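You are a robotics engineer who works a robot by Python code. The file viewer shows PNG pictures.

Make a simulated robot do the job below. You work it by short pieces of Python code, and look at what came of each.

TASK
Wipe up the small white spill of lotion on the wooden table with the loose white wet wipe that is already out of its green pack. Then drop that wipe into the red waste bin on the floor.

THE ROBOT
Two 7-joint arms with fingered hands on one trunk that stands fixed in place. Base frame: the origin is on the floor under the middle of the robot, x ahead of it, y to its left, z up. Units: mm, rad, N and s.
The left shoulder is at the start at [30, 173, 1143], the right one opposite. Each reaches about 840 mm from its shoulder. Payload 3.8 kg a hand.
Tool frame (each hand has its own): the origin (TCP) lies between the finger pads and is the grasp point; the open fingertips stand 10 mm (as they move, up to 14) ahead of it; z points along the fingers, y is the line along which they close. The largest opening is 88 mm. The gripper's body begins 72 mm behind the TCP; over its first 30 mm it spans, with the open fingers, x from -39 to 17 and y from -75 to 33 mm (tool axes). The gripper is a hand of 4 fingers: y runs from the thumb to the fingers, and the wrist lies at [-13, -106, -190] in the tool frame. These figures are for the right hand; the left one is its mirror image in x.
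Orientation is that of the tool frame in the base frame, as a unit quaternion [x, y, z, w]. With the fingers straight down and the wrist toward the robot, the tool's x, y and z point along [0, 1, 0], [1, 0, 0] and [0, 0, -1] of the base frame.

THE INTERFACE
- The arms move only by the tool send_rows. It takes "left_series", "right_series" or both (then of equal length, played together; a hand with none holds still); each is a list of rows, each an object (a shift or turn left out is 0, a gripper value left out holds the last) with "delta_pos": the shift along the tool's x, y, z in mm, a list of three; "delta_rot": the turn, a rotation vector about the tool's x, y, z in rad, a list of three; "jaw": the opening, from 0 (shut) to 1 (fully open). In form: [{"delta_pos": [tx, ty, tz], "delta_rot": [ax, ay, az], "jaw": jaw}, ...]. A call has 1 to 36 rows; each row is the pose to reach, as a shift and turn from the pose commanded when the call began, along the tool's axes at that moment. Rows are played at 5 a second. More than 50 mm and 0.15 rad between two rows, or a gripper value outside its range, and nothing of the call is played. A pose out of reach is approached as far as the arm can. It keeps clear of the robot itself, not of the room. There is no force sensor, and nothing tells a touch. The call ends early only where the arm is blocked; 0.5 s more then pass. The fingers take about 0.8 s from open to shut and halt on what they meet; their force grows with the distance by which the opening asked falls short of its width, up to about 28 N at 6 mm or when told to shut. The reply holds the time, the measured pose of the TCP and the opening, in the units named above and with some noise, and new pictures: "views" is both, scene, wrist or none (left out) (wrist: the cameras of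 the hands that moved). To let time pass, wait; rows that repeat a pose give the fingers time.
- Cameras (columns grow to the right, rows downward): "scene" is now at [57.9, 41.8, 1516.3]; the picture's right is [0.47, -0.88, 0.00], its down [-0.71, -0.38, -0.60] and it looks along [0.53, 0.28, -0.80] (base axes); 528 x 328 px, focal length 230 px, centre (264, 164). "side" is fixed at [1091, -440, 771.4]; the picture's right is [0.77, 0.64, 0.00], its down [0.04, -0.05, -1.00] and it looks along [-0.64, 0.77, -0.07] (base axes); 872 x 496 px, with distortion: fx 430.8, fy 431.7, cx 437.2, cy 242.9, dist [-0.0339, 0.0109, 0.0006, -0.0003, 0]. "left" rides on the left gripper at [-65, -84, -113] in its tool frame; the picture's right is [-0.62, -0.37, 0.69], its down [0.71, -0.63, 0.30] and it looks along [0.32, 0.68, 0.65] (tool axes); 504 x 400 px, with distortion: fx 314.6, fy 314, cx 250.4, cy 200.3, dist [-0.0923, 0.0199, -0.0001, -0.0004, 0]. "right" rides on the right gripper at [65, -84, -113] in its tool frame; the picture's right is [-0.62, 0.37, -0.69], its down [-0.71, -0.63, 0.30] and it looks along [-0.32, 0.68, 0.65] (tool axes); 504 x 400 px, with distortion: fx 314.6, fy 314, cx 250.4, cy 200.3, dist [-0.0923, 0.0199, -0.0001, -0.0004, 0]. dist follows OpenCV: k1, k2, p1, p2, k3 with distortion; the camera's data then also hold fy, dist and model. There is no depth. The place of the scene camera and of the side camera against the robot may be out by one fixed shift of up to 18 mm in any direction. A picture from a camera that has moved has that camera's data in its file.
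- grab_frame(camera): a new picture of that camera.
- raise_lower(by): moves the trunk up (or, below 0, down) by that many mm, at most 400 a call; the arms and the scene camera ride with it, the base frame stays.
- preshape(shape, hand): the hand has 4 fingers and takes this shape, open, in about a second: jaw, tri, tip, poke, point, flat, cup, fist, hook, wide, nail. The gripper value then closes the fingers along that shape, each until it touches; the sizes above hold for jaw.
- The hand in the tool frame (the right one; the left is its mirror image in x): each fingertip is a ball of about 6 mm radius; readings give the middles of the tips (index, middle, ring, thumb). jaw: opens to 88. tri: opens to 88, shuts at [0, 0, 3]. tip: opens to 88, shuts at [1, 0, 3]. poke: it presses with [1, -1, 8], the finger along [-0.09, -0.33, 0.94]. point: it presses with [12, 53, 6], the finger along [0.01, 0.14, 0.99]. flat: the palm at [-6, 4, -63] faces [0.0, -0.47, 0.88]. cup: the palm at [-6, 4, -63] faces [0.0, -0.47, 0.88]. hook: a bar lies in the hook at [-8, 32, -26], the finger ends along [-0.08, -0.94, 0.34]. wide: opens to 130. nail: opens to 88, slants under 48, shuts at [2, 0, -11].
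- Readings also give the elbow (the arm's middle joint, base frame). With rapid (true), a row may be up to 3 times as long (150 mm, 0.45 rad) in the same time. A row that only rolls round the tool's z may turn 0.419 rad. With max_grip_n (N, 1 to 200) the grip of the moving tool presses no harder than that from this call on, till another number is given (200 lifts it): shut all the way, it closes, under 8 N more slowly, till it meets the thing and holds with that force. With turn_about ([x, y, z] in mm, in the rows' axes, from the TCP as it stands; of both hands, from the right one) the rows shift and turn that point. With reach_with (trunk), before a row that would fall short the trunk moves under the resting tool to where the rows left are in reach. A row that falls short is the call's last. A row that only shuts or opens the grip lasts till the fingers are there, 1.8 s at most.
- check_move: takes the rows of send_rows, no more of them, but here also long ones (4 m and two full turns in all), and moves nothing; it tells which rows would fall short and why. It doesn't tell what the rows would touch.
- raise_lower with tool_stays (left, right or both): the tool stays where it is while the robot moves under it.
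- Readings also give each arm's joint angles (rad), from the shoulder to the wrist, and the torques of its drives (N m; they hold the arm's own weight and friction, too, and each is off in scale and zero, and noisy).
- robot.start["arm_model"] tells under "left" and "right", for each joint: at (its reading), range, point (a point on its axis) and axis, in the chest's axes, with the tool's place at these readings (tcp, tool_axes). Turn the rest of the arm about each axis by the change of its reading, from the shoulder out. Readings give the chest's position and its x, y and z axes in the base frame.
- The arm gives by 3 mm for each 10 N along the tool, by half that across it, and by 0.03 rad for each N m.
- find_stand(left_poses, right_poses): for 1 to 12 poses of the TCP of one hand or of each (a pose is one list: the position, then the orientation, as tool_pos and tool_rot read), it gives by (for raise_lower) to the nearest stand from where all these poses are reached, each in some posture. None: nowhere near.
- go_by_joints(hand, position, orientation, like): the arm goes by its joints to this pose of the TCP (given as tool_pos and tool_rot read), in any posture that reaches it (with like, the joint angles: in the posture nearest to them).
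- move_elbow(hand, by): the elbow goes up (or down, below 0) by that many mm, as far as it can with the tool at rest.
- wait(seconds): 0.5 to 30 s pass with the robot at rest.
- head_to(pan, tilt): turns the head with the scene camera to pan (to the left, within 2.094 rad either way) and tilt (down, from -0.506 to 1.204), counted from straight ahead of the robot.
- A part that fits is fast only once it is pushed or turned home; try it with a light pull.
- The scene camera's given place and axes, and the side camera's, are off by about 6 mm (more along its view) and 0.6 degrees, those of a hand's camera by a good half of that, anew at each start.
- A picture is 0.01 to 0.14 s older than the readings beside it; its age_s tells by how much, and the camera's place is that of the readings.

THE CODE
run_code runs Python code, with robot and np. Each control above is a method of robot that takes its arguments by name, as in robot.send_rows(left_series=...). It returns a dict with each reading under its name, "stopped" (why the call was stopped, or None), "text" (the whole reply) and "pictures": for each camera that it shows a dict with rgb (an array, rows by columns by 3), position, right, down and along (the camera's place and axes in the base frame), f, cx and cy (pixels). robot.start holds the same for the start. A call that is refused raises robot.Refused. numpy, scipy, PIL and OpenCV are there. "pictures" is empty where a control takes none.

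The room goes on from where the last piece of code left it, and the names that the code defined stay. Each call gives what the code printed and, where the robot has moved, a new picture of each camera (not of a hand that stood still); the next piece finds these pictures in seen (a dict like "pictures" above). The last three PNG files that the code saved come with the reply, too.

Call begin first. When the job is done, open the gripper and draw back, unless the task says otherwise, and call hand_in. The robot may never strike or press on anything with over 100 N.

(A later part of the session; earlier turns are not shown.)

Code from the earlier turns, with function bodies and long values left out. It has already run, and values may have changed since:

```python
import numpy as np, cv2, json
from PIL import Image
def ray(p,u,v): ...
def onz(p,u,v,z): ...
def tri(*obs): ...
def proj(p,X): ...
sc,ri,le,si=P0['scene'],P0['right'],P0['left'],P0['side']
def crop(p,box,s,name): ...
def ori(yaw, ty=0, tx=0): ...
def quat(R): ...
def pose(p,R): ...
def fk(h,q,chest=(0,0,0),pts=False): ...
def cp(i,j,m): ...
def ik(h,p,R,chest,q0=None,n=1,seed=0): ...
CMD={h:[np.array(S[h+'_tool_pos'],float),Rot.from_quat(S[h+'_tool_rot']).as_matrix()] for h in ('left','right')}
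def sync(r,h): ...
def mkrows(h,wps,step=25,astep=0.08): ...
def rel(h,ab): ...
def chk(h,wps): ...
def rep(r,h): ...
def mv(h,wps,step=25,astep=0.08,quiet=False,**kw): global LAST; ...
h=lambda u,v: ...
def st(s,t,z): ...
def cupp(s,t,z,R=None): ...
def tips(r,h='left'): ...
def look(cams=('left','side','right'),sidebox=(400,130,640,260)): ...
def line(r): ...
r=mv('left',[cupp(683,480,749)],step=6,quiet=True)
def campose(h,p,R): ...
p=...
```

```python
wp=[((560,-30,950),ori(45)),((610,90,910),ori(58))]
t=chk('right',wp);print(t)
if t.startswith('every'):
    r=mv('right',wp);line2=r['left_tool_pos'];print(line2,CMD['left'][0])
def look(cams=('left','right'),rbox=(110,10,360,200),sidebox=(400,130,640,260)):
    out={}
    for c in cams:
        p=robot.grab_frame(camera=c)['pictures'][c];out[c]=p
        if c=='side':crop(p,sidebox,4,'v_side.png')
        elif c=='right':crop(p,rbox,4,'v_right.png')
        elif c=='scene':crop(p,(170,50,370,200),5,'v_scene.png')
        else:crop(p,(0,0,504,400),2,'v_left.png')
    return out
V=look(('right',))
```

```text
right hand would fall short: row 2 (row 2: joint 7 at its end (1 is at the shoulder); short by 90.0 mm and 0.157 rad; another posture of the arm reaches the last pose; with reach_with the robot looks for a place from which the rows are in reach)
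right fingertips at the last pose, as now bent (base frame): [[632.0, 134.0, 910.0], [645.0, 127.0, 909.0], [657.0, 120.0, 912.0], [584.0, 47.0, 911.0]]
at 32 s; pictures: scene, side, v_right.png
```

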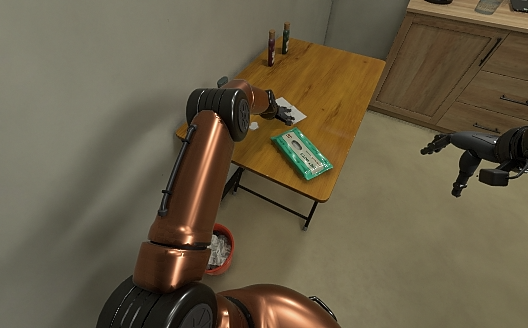

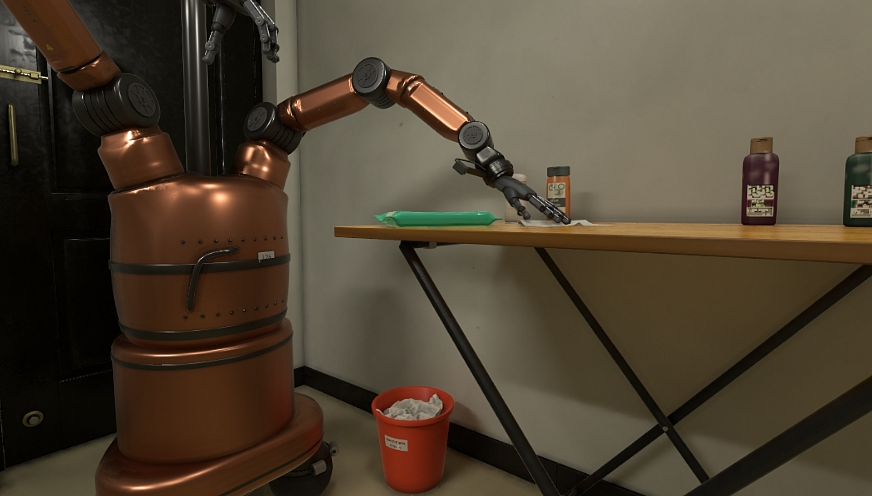

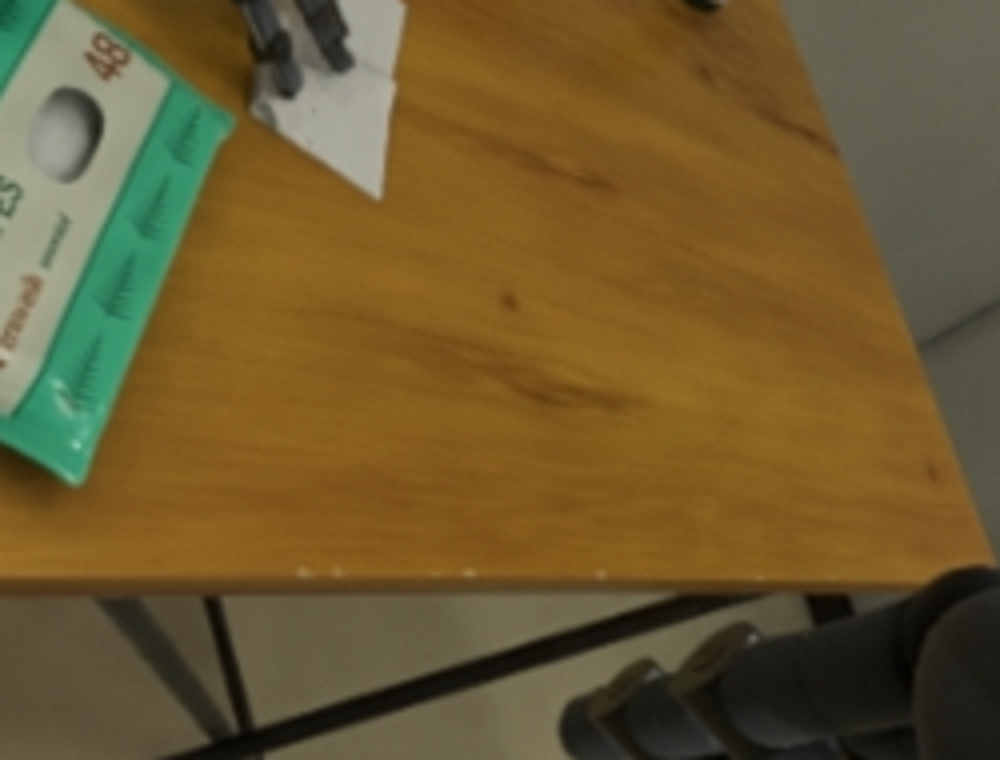

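```python
wp=[((540,100,920),ori(50))]
t=chk('right',wp);print(t)
if not t.startswith('every'):
    wp=[((520,100,930),ori(50))];t=chk('right',wp);print(t)
if t.startswith('every'):
    r=mv('right',wp);print(r['left_tool_pos'],CMD['left'][0])
V=look(('right',))
```

```text
every row is in reach
right fingertips at the last pose, as now bent (base frame): [[568.0, 140.0, 920.0], [580.0, 132.0, 919.0], [590.0, 123.0, 922.0], [508.0, 61.0, 921.0]]
right pos [541.7 102.4 922.4] err [1.7 2.4 2.4] rot err [0.001 0.002 0.002] w 87.6 stopped None
   q [0.15, 1.028, 1.016, 1.492, 1.869, -0.827, -2.85] tau [-0.99, -10.25, 2.49, 0.0, -0.06, 0.65, 0.16] elbow [317.5, -234.5, 1128.9] chest [0.2, -0.8, 993.1]
[685.7, 310.2, 735.1] [685.00008381 311.81709751 730.41855851]
at 35 s; pictures: scene, right, side, v_right.png
```

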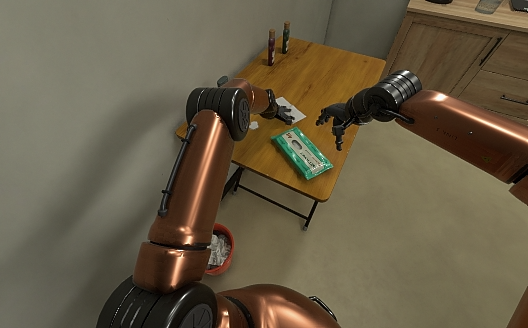

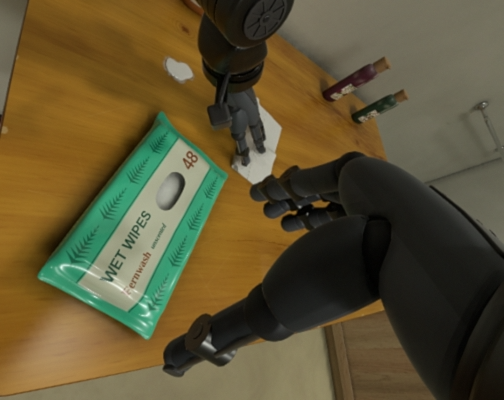

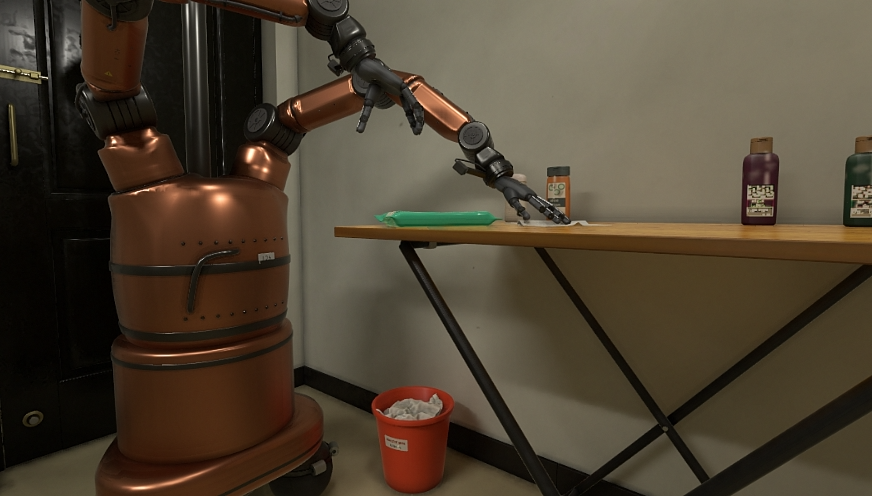

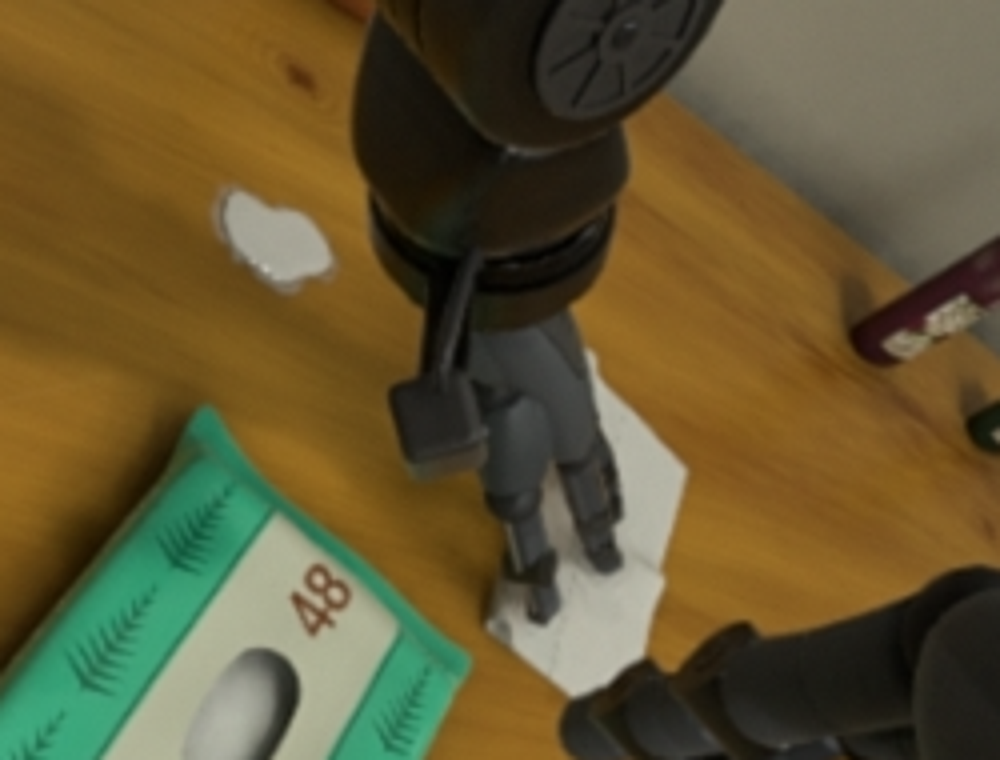

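```python
SP0=V['right']
r=mv('left',[cupp(678,410,749)],step=6,quiet=True);line(r)
V=look()
```

```text
err [ 2.2 -2.2  3.7] tipz [759.4 755.2 757.6 765.8] loc [-23.1, -19.8, -23.6, -29.0] tau [-2.48, -12.29, 1.09, -2.74, -0.13, 0.48, 0.1] None
at 38 s; pictures: scene, left, side, v_left.png, v_right.png
```

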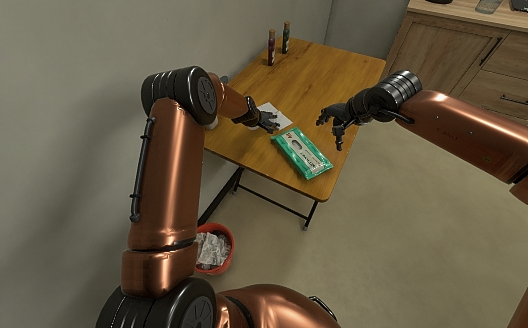

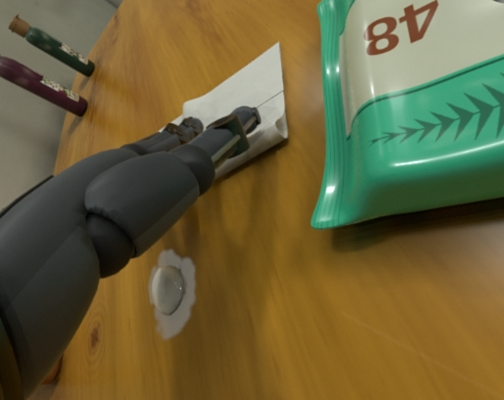

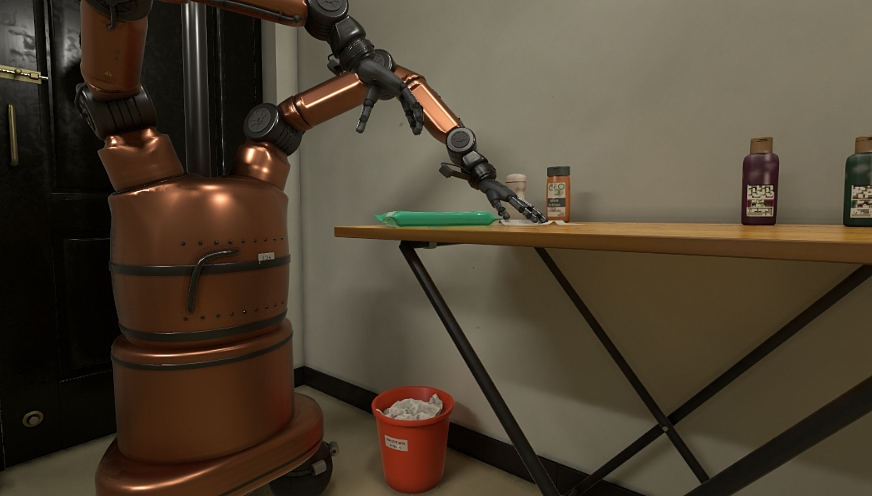

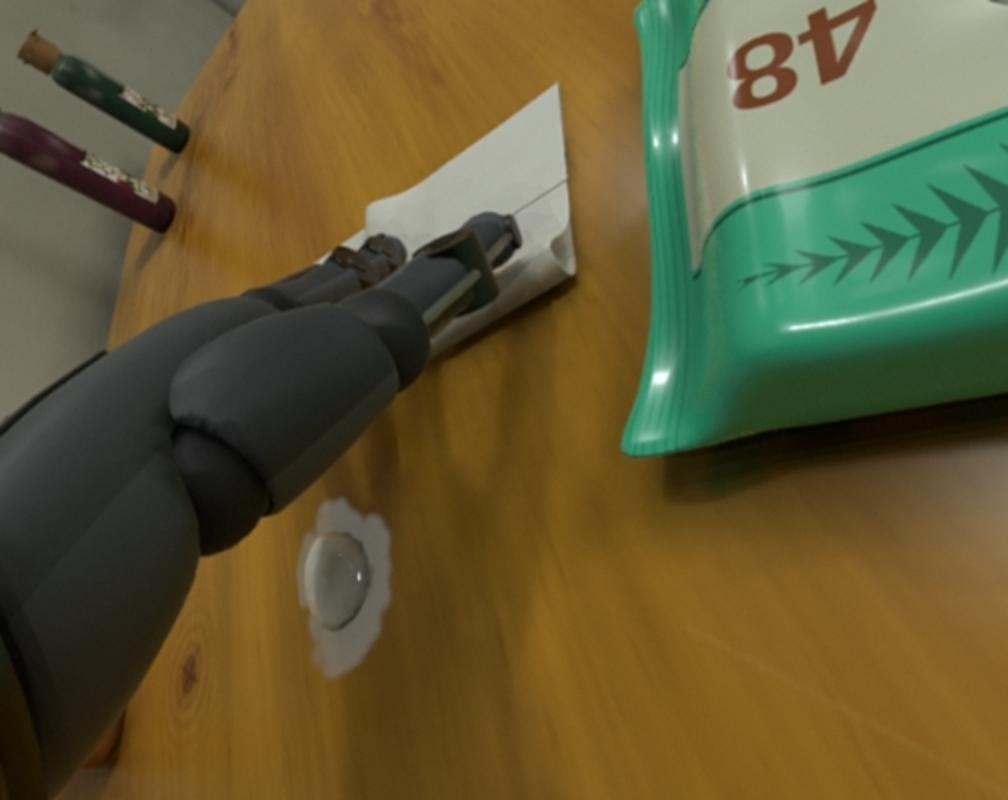

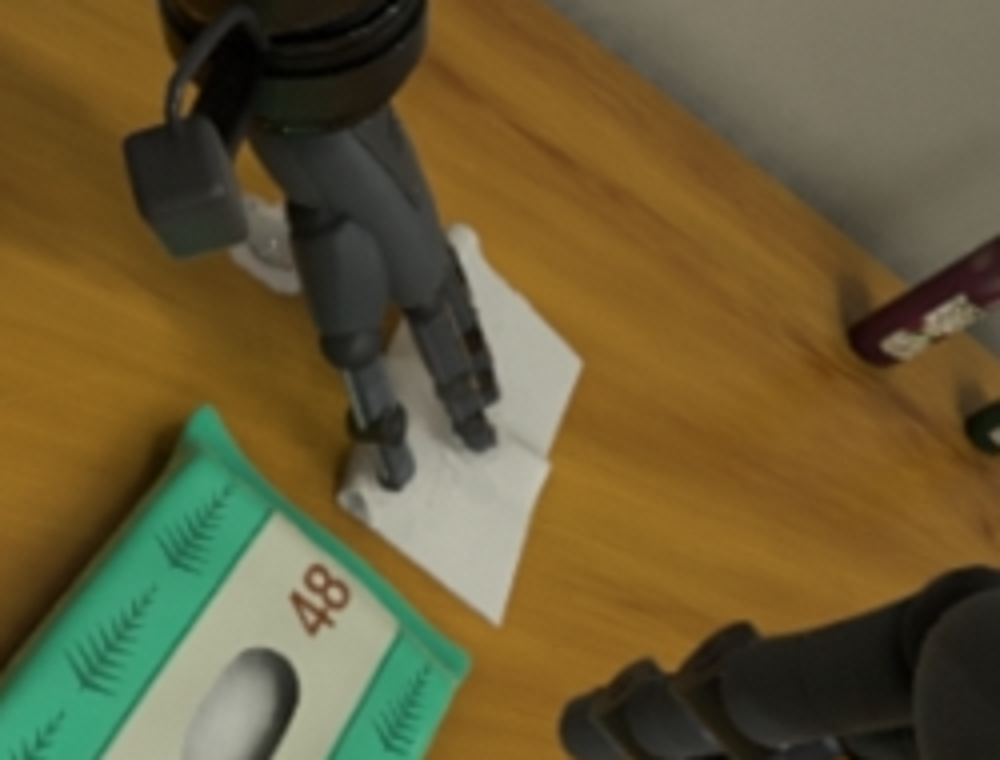

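```python
r=mv('left',[cupp(674,375,749)],step=5,quiet=True);line(r)
p=robot.grab_frame(camera='left')['pictures']['left'];crop(p,(0,0,504,400),2,'a.png')
r=mv('left',[cupp(672,335,749)],step=5,quiet=True);line(r)
V=look()
```

```text
err [ 2.7 -1.3  3.9] tipz [759.8 755.5 758.  766.1] loc [-23.1, -19.7, -23.6, -29.0] tau [-2.29, -11.55, 1.3, -2.75, -0.04, 0.4, 0.11] None
err [ 1.4 -1.3  3.5] tipz [759.2 754.8 757.4 765.7] loc [-23.1, -19.7, -23.6, -29.0] tau [-1.75, -11.58, 1.39, -2.26, -0.03, 0.48, 0.12] None
at 45 s; pictures: scene, left, side, a.png, v_left.png, v_right.png
```

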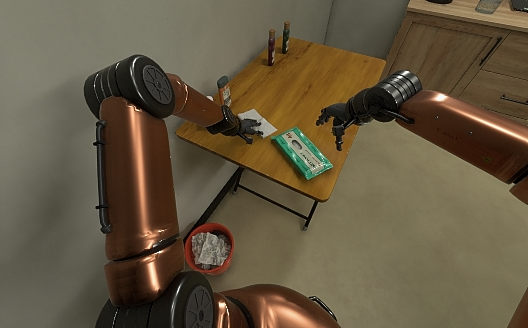

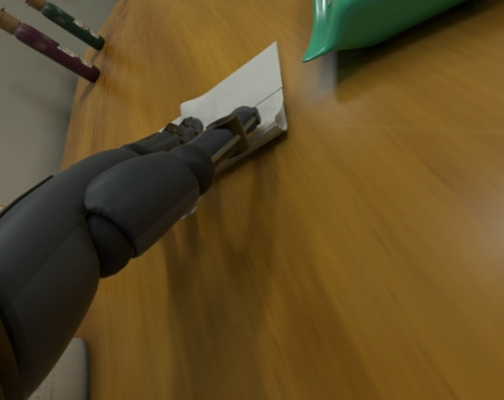

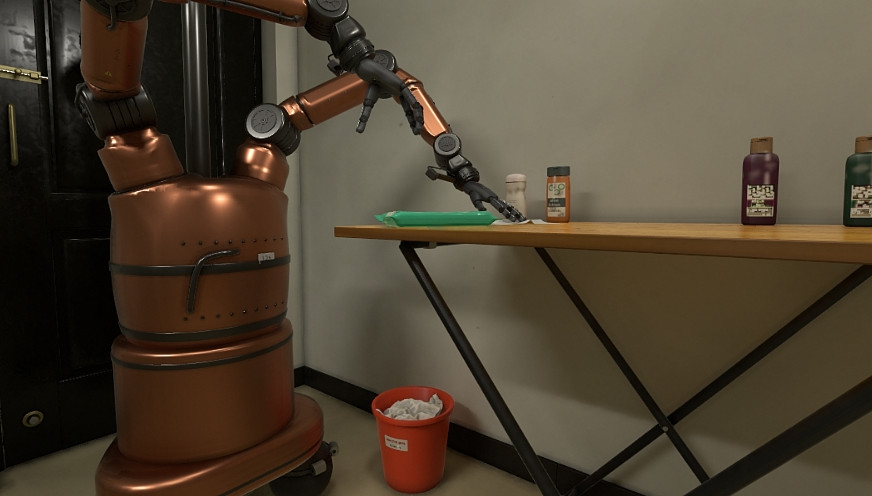

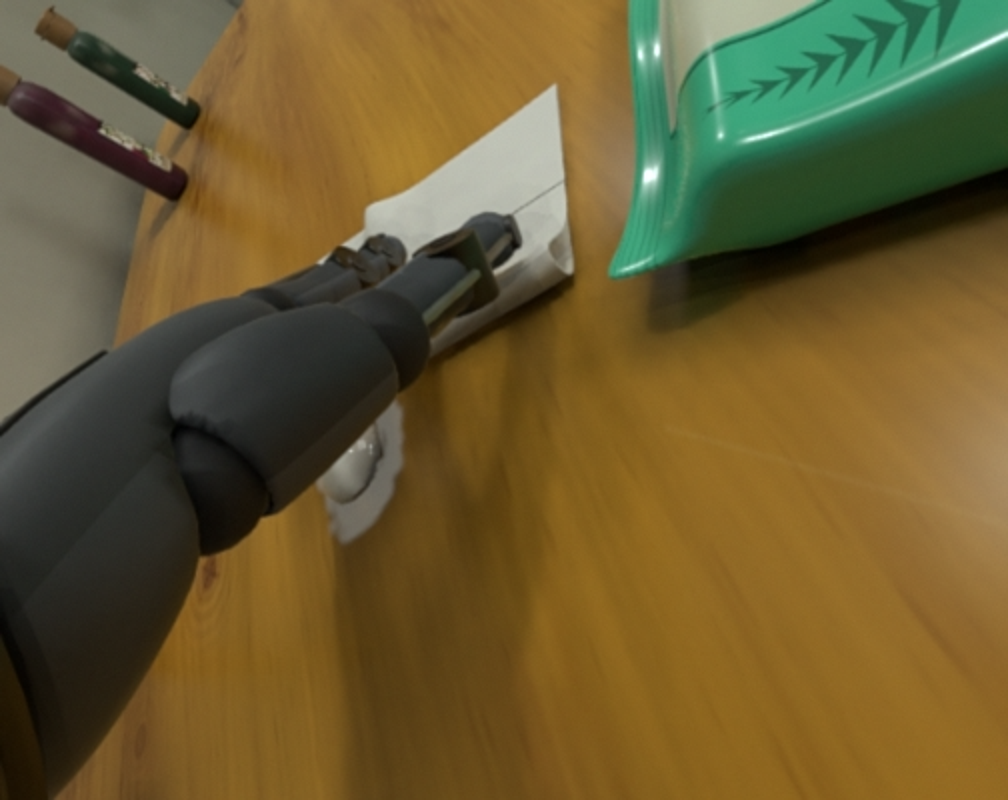

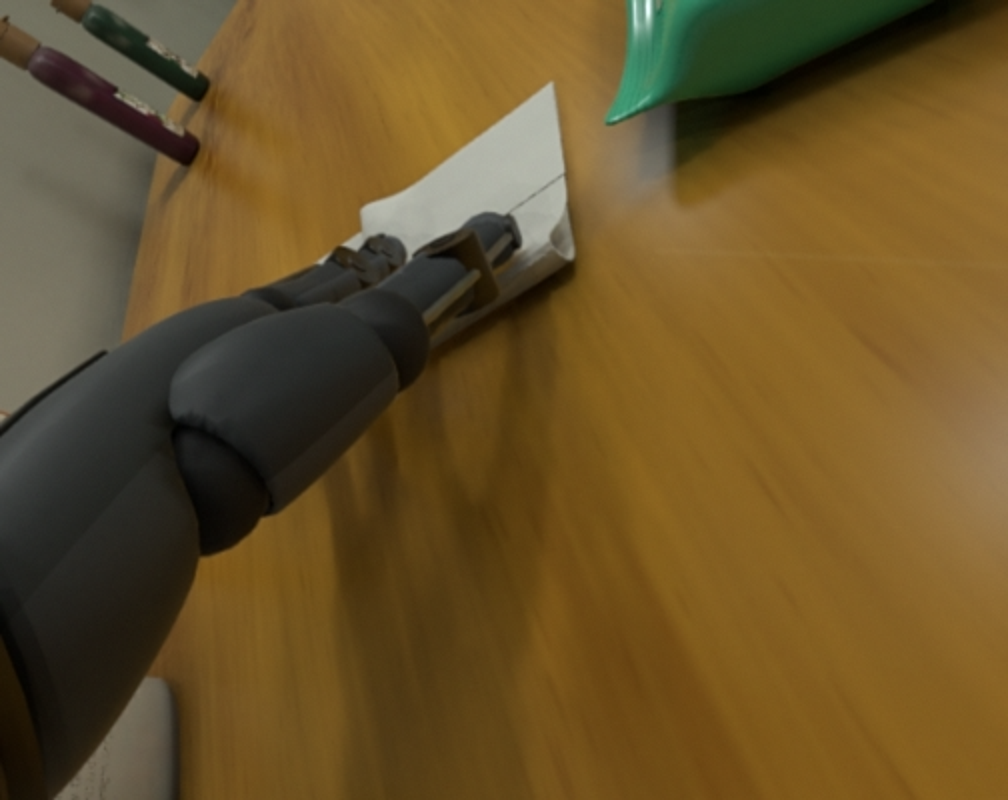

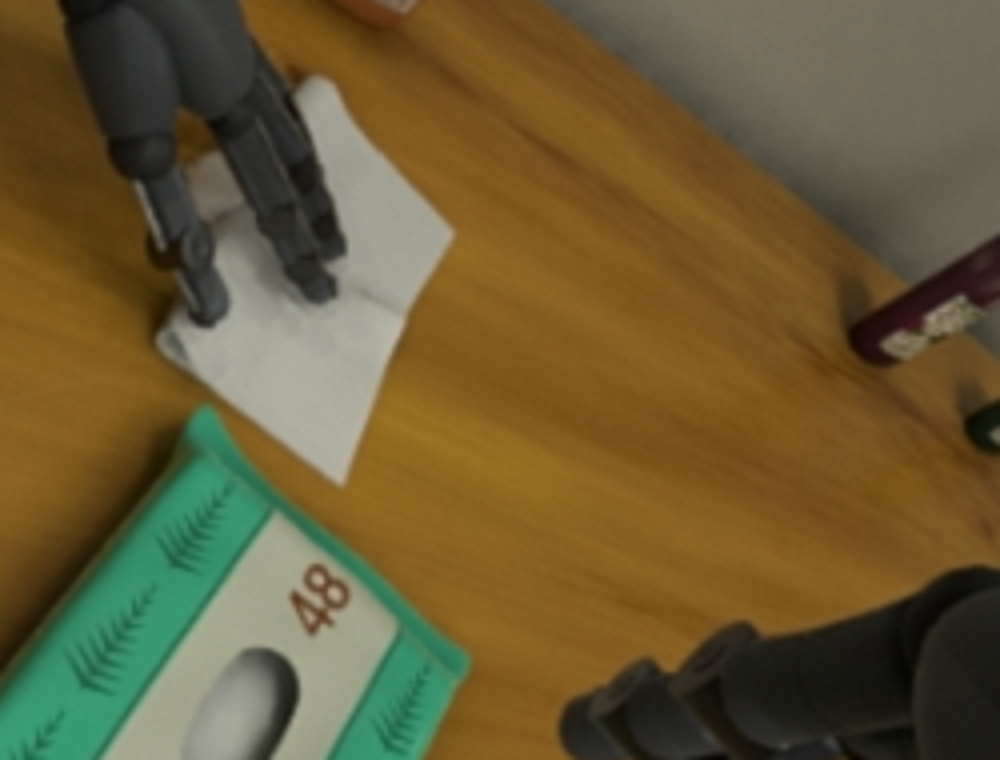

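```python
r=mv('left',[cupp(674,298,749)],step=4,quiet=True);line(r)
V=look(rbox=(80,0,330,190))
```

```text
err [ 2.5 -0.8  5. ] tipz [760.7 756.3 758.9 767.1] loc [-23.1, -19.7, -23.6, -29.0] tau [-1.58, -11.55, 1.55, -2.13, 0.02, 0.45, 0.14] None
at 48 s; pictures: scene, left, side, v_left.png, v_right.png
```

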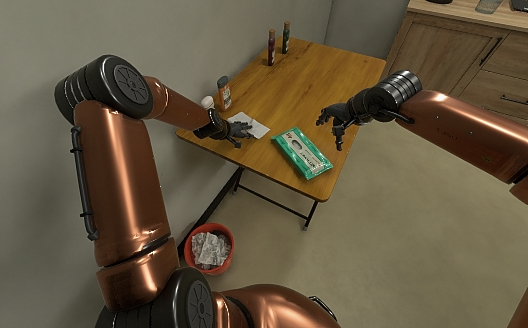

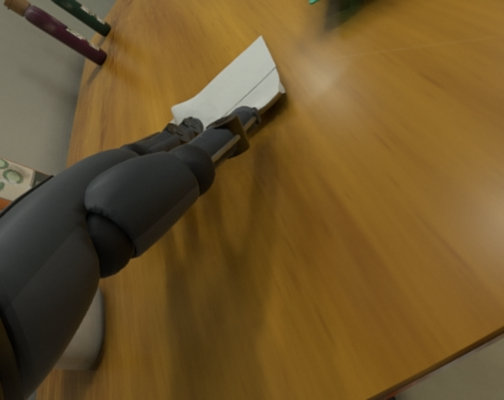

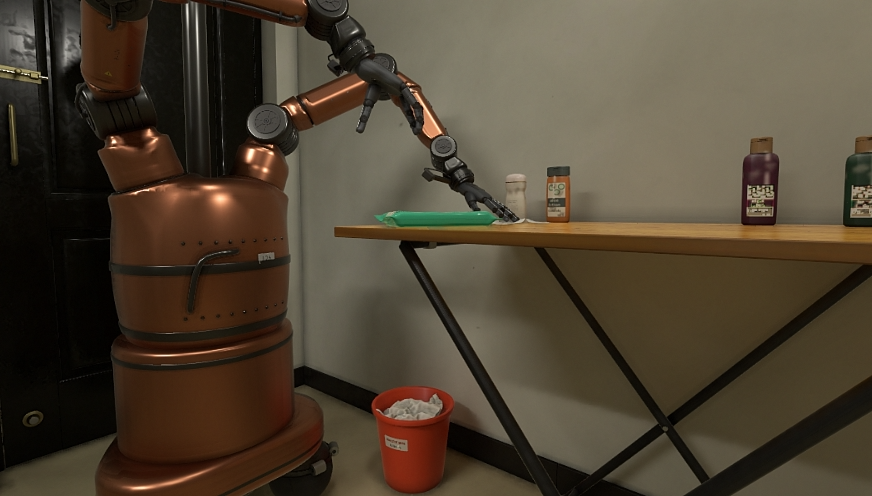

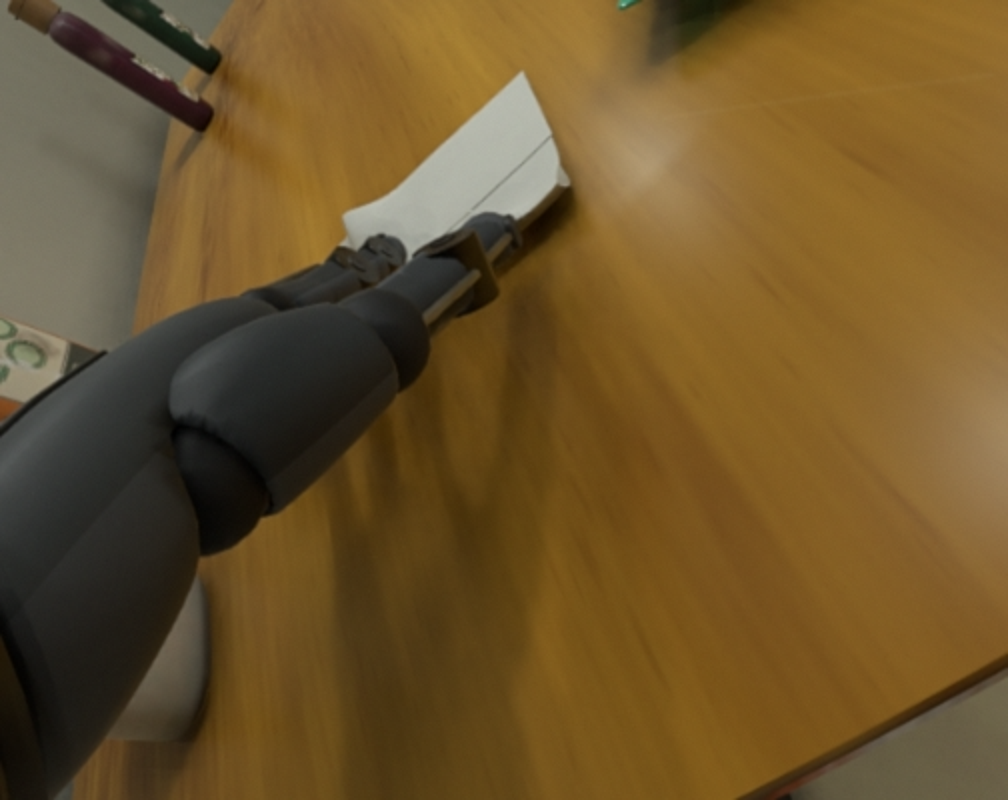

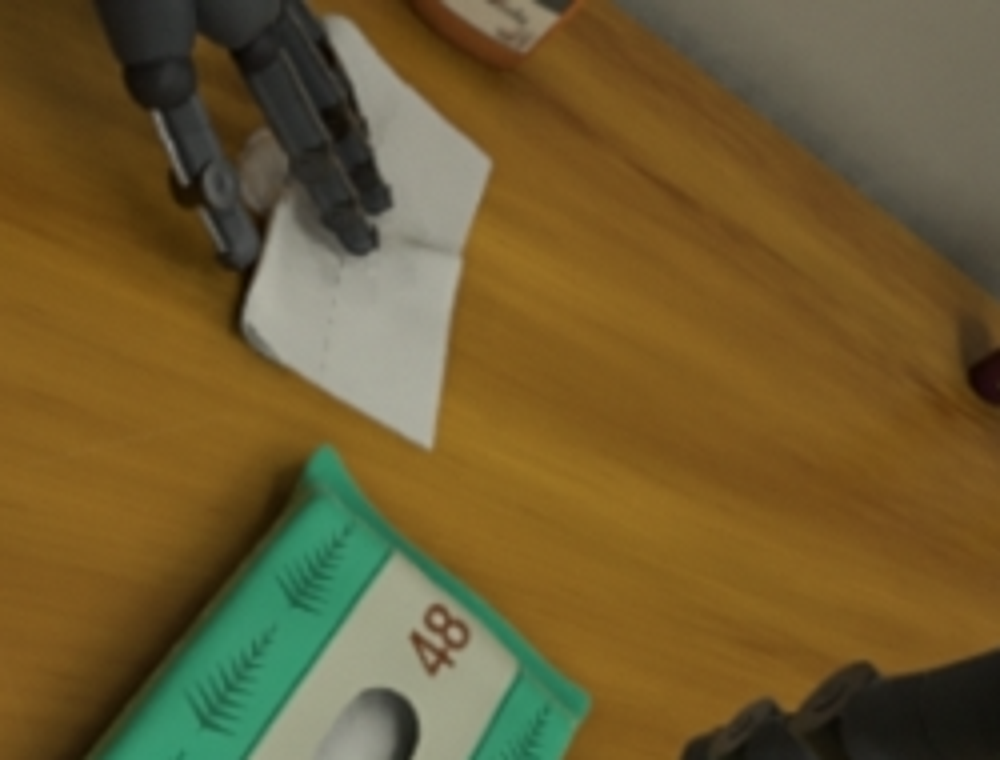

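```python
r=mv('left',[cupp(674,298,765)],step=4,quiet=True);line(r)
r=mv('left',[cupp(674,298,830)],step=15,quiet=True);line(r)
r=robot.preshape(shape='jaw',hand='left')
r=mv('left',[((590,400,850),ori(-5,0))],step=20)
V=look(rbox=(80,0,330,190))
```

```text
err [ 1.  -1.7 -0.5] tipz [769.5 762.6 767.5 777.1] loc [-23.1, -17.5, -23.6, -29.0] tau [-4.02, -13.8, 2.92, -4.68, 0.03, -0.25, 0.12] None
err [ 1.7 -2.3  0.1] tipz [835.2 826.6 833.3 842.7] loc [-23.1, -15.7, -23.6, -29.0] tau [-3.46, -12.73, 2.87, -5.0, 0.0, -0.34, 0.09] None
left pos [591.5 400.6 846.7] err [ 1.5  0.6 -3.3] rot err [-0.     0.     0.004] w 82.3 stopped None
   q [0.483, 0.656, 0.065, 1.4, 0.035, 0.391, -0.677] tau [-3.74, -14.69, 3.1, -5.44, 0.12, -0.42, 0.09] elbow [229.4, 347.7, 1176.4] chest [0.5, -0.3, 993.6]
at 54 s; pictures: scene, left, side, v_left.png, v_right.png
```

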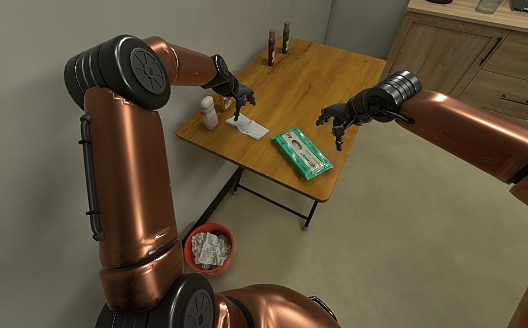

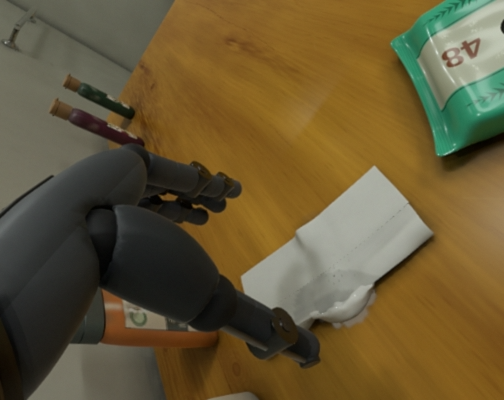

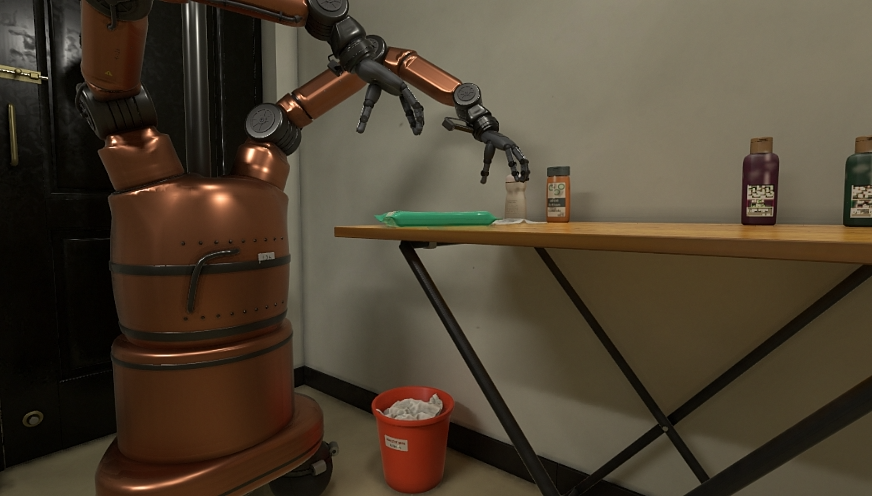

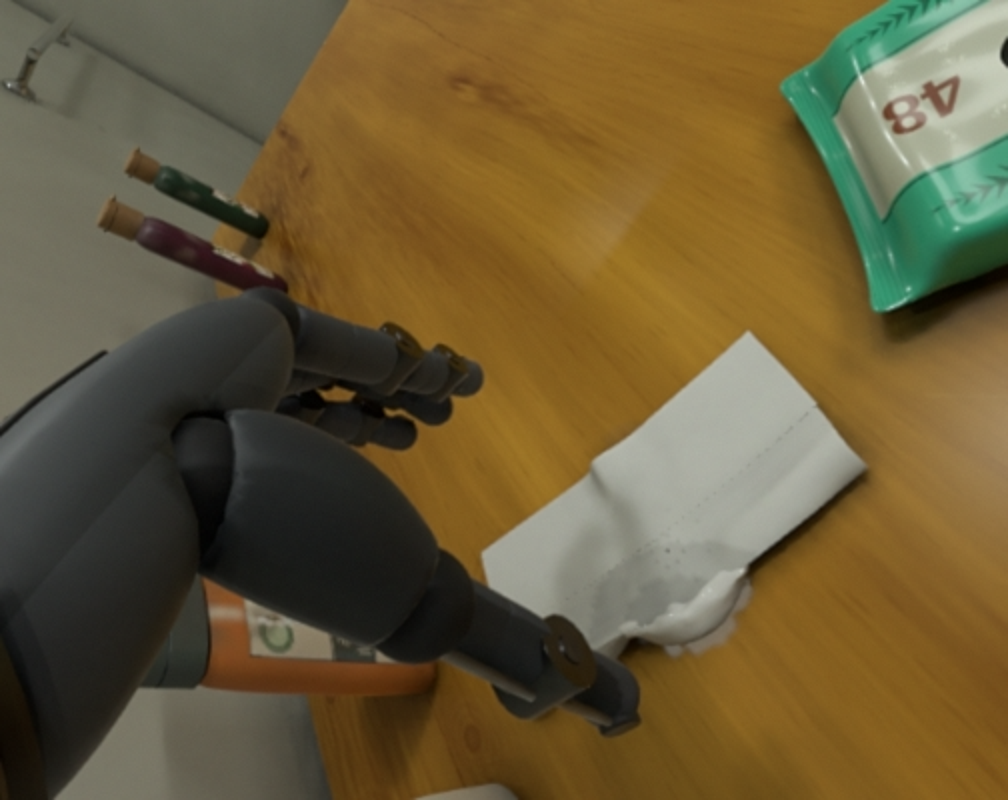

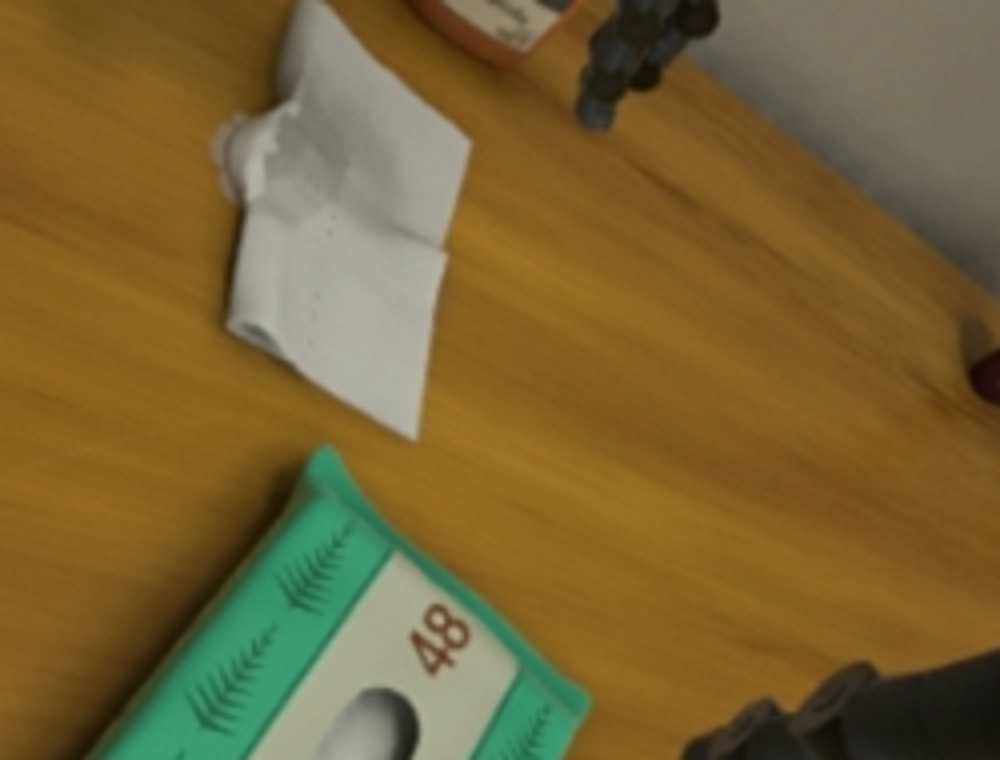

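```python
from PIL import ImageDraw
def top(p,name,x0=540,x1=760,y0=290,y1=520,z=751,s=4):
    xs=np.arange(x1,x0,-1/s);ys=np.arange(y1,y0,-1/s)
    X,Y=np.meshgrid(xs,ys,indexing='ij')
    pts=np.stack([X,Y,np.full_like(X,z)],-1).reshape(-1,3)-p['position']
    c=np.stack([pts@p['right'],pts@p['down'],pts@p['along']],1)
    x=c[:,0]/c[:,2];y=c[:,1]/c[:,2];k=p.get('dist',np.zeros(5));r2=x*x+y*y;f=1+k[0]*r2+k[1]*r2*r2
    u=(p['f']*x*f+p['cx']).reshape(X.shape).astype(np.float32);v=(p.get('fy',p['f'])*y*f+p['cy']).reshape(X.shape).astype(np.float32)
    im=Image.fromarray(cv2.remap(p['rgb'],u,v,cv2.INTER_CUBIC));d=ImageDraw.Draw(im)
    for gx in range(int(np.ceil(x0/20)*20),x1,20):
        d.text((2,(x1-gx)*s-5),str(gx),fill=(0,255,255))
        for gy in range(int(np.ceil(y0/20)*20),y1,20):
            a,b=(y1-gy)*s,(x1-gx)*s;d.ellipse((a-1,b-1,a+1,b+1),fill=(0,0,255))
    for gy in range(int(np.ceil(y0/20)*20),y1,20):d.text(((y1-gy)*s-8,2),str(gy),fill=(0,255,255))
    im.save(name);return im
top(V['left'],'a.png',x0=520,x1=740)
r=mv('left',[((560,440,840),ori(0,0))],step=20)
p=robot.grab_frame(camera='left')['pictures']['left'];top(p,'b.png',x0=520,x1=740);LE5=p;LE4=V['left']
crop(p,(250,100,504,360),4,'c.png')
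```

```text
left pos [560.  438.4 841.2] err [ 0.  -1.6  1.2] rot err [ 0.004  0.001 -0.006] w 82.3 stopped None
   q [0.59, 0.614, 0.091, 1.466, 0.065, 0.344, -0.712] tau [-3.54, -14.48, 2.76, -5.28, 0.07, -0.22, 0.07] elbow [210.1, 367.4, 1181.0] chest [0.5, 0.9, 993.1]
at 57 s; pictures: scene, left, side, a.png, b.png, c.png
```

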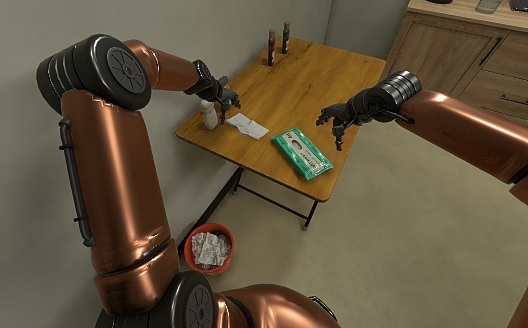

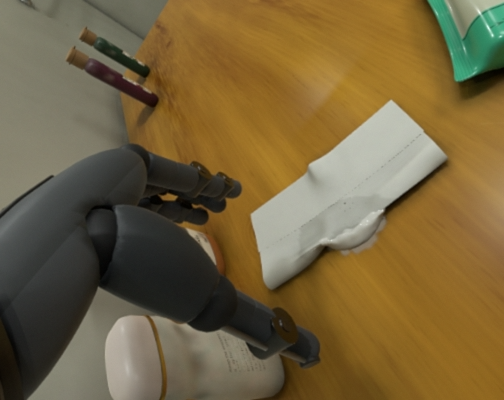

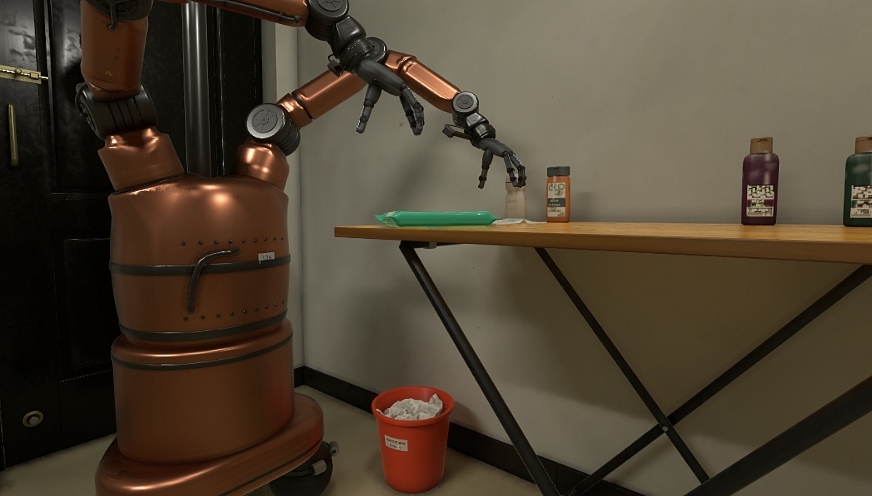

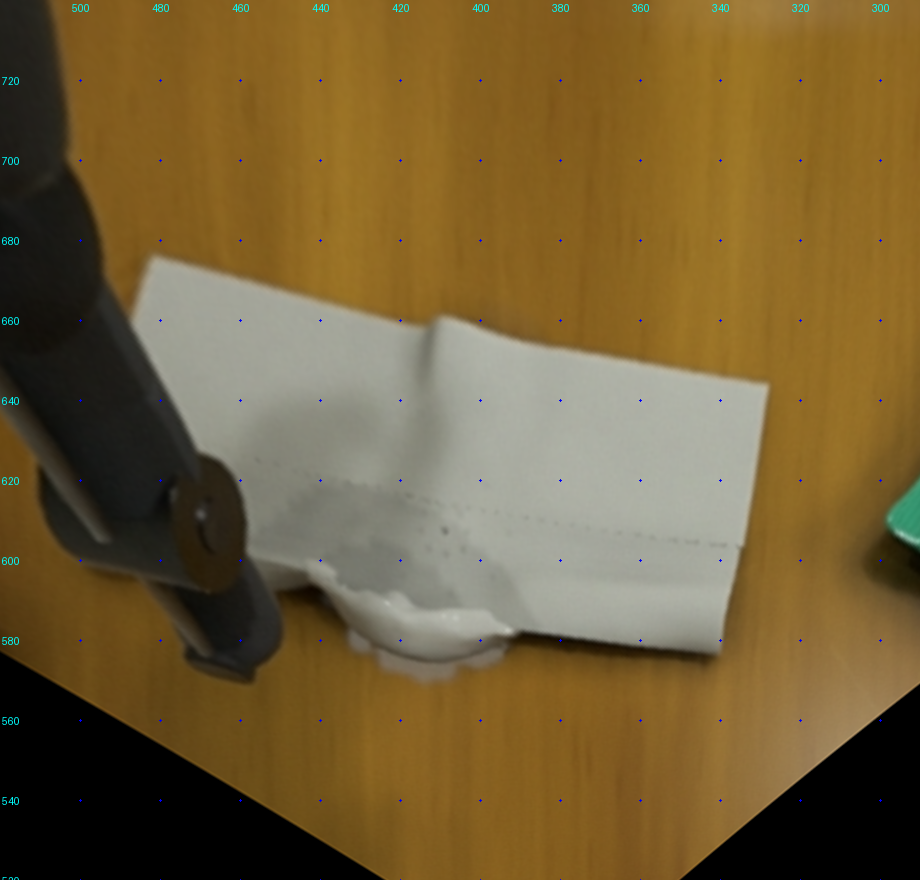

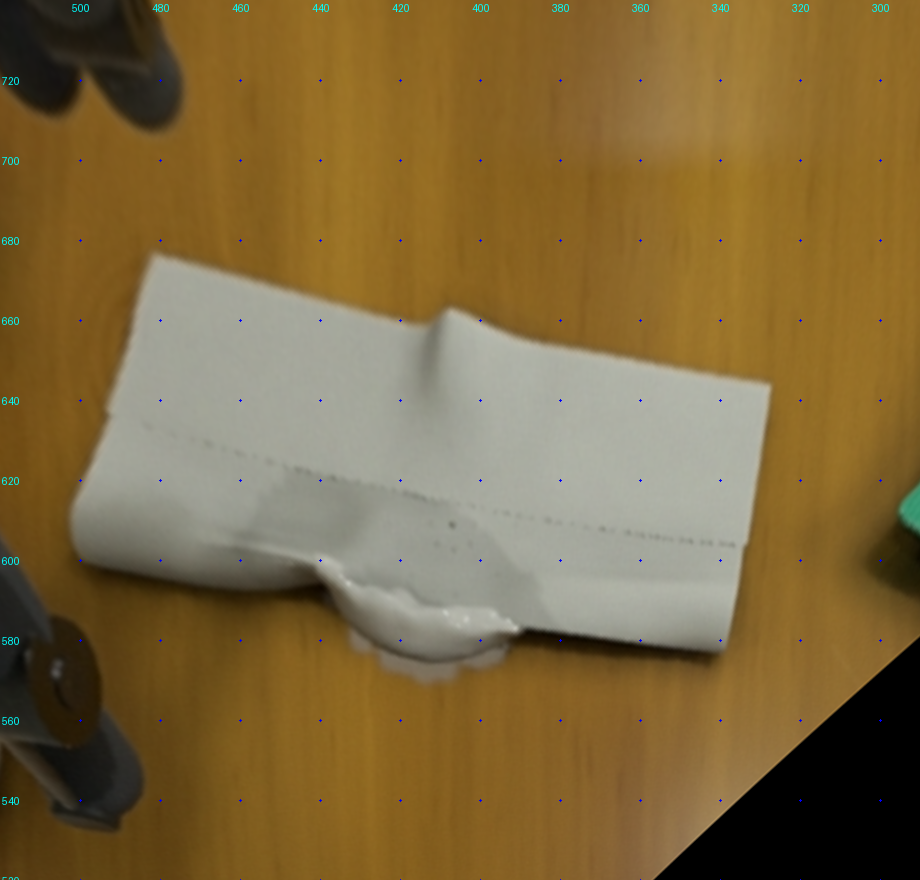

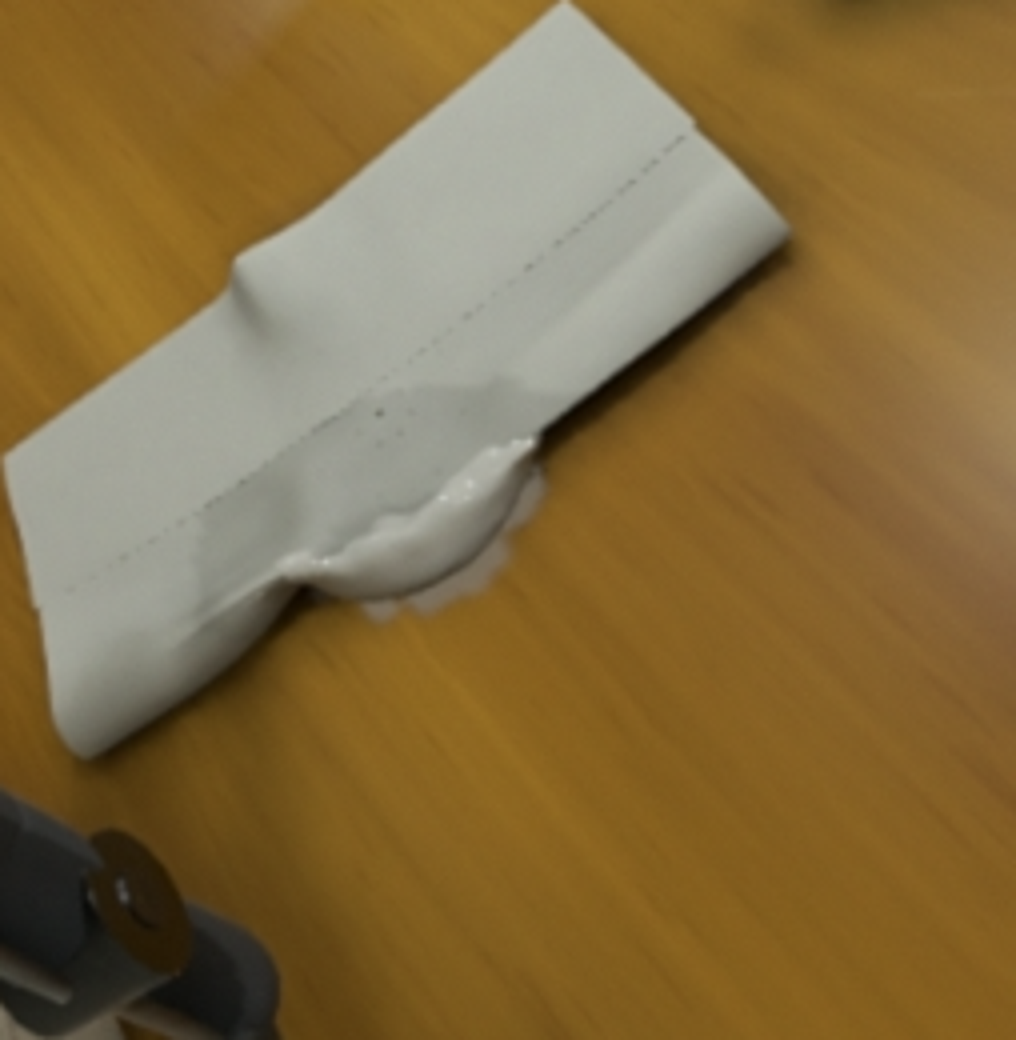

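```python
import time
t0=time.time(); r=robot.wait(seconds=12); print(time.time()-t0)
p=robot.grab_frame(camera='left')['pictures']['left'];top(p,'b.png',x0=520,x1=740);LE6=p
crop(p,(250,100,504,360),4,'c.png')
```

```text
10.834933042526245
at 71 s; pictures: scene, side, b.png, c.png
```

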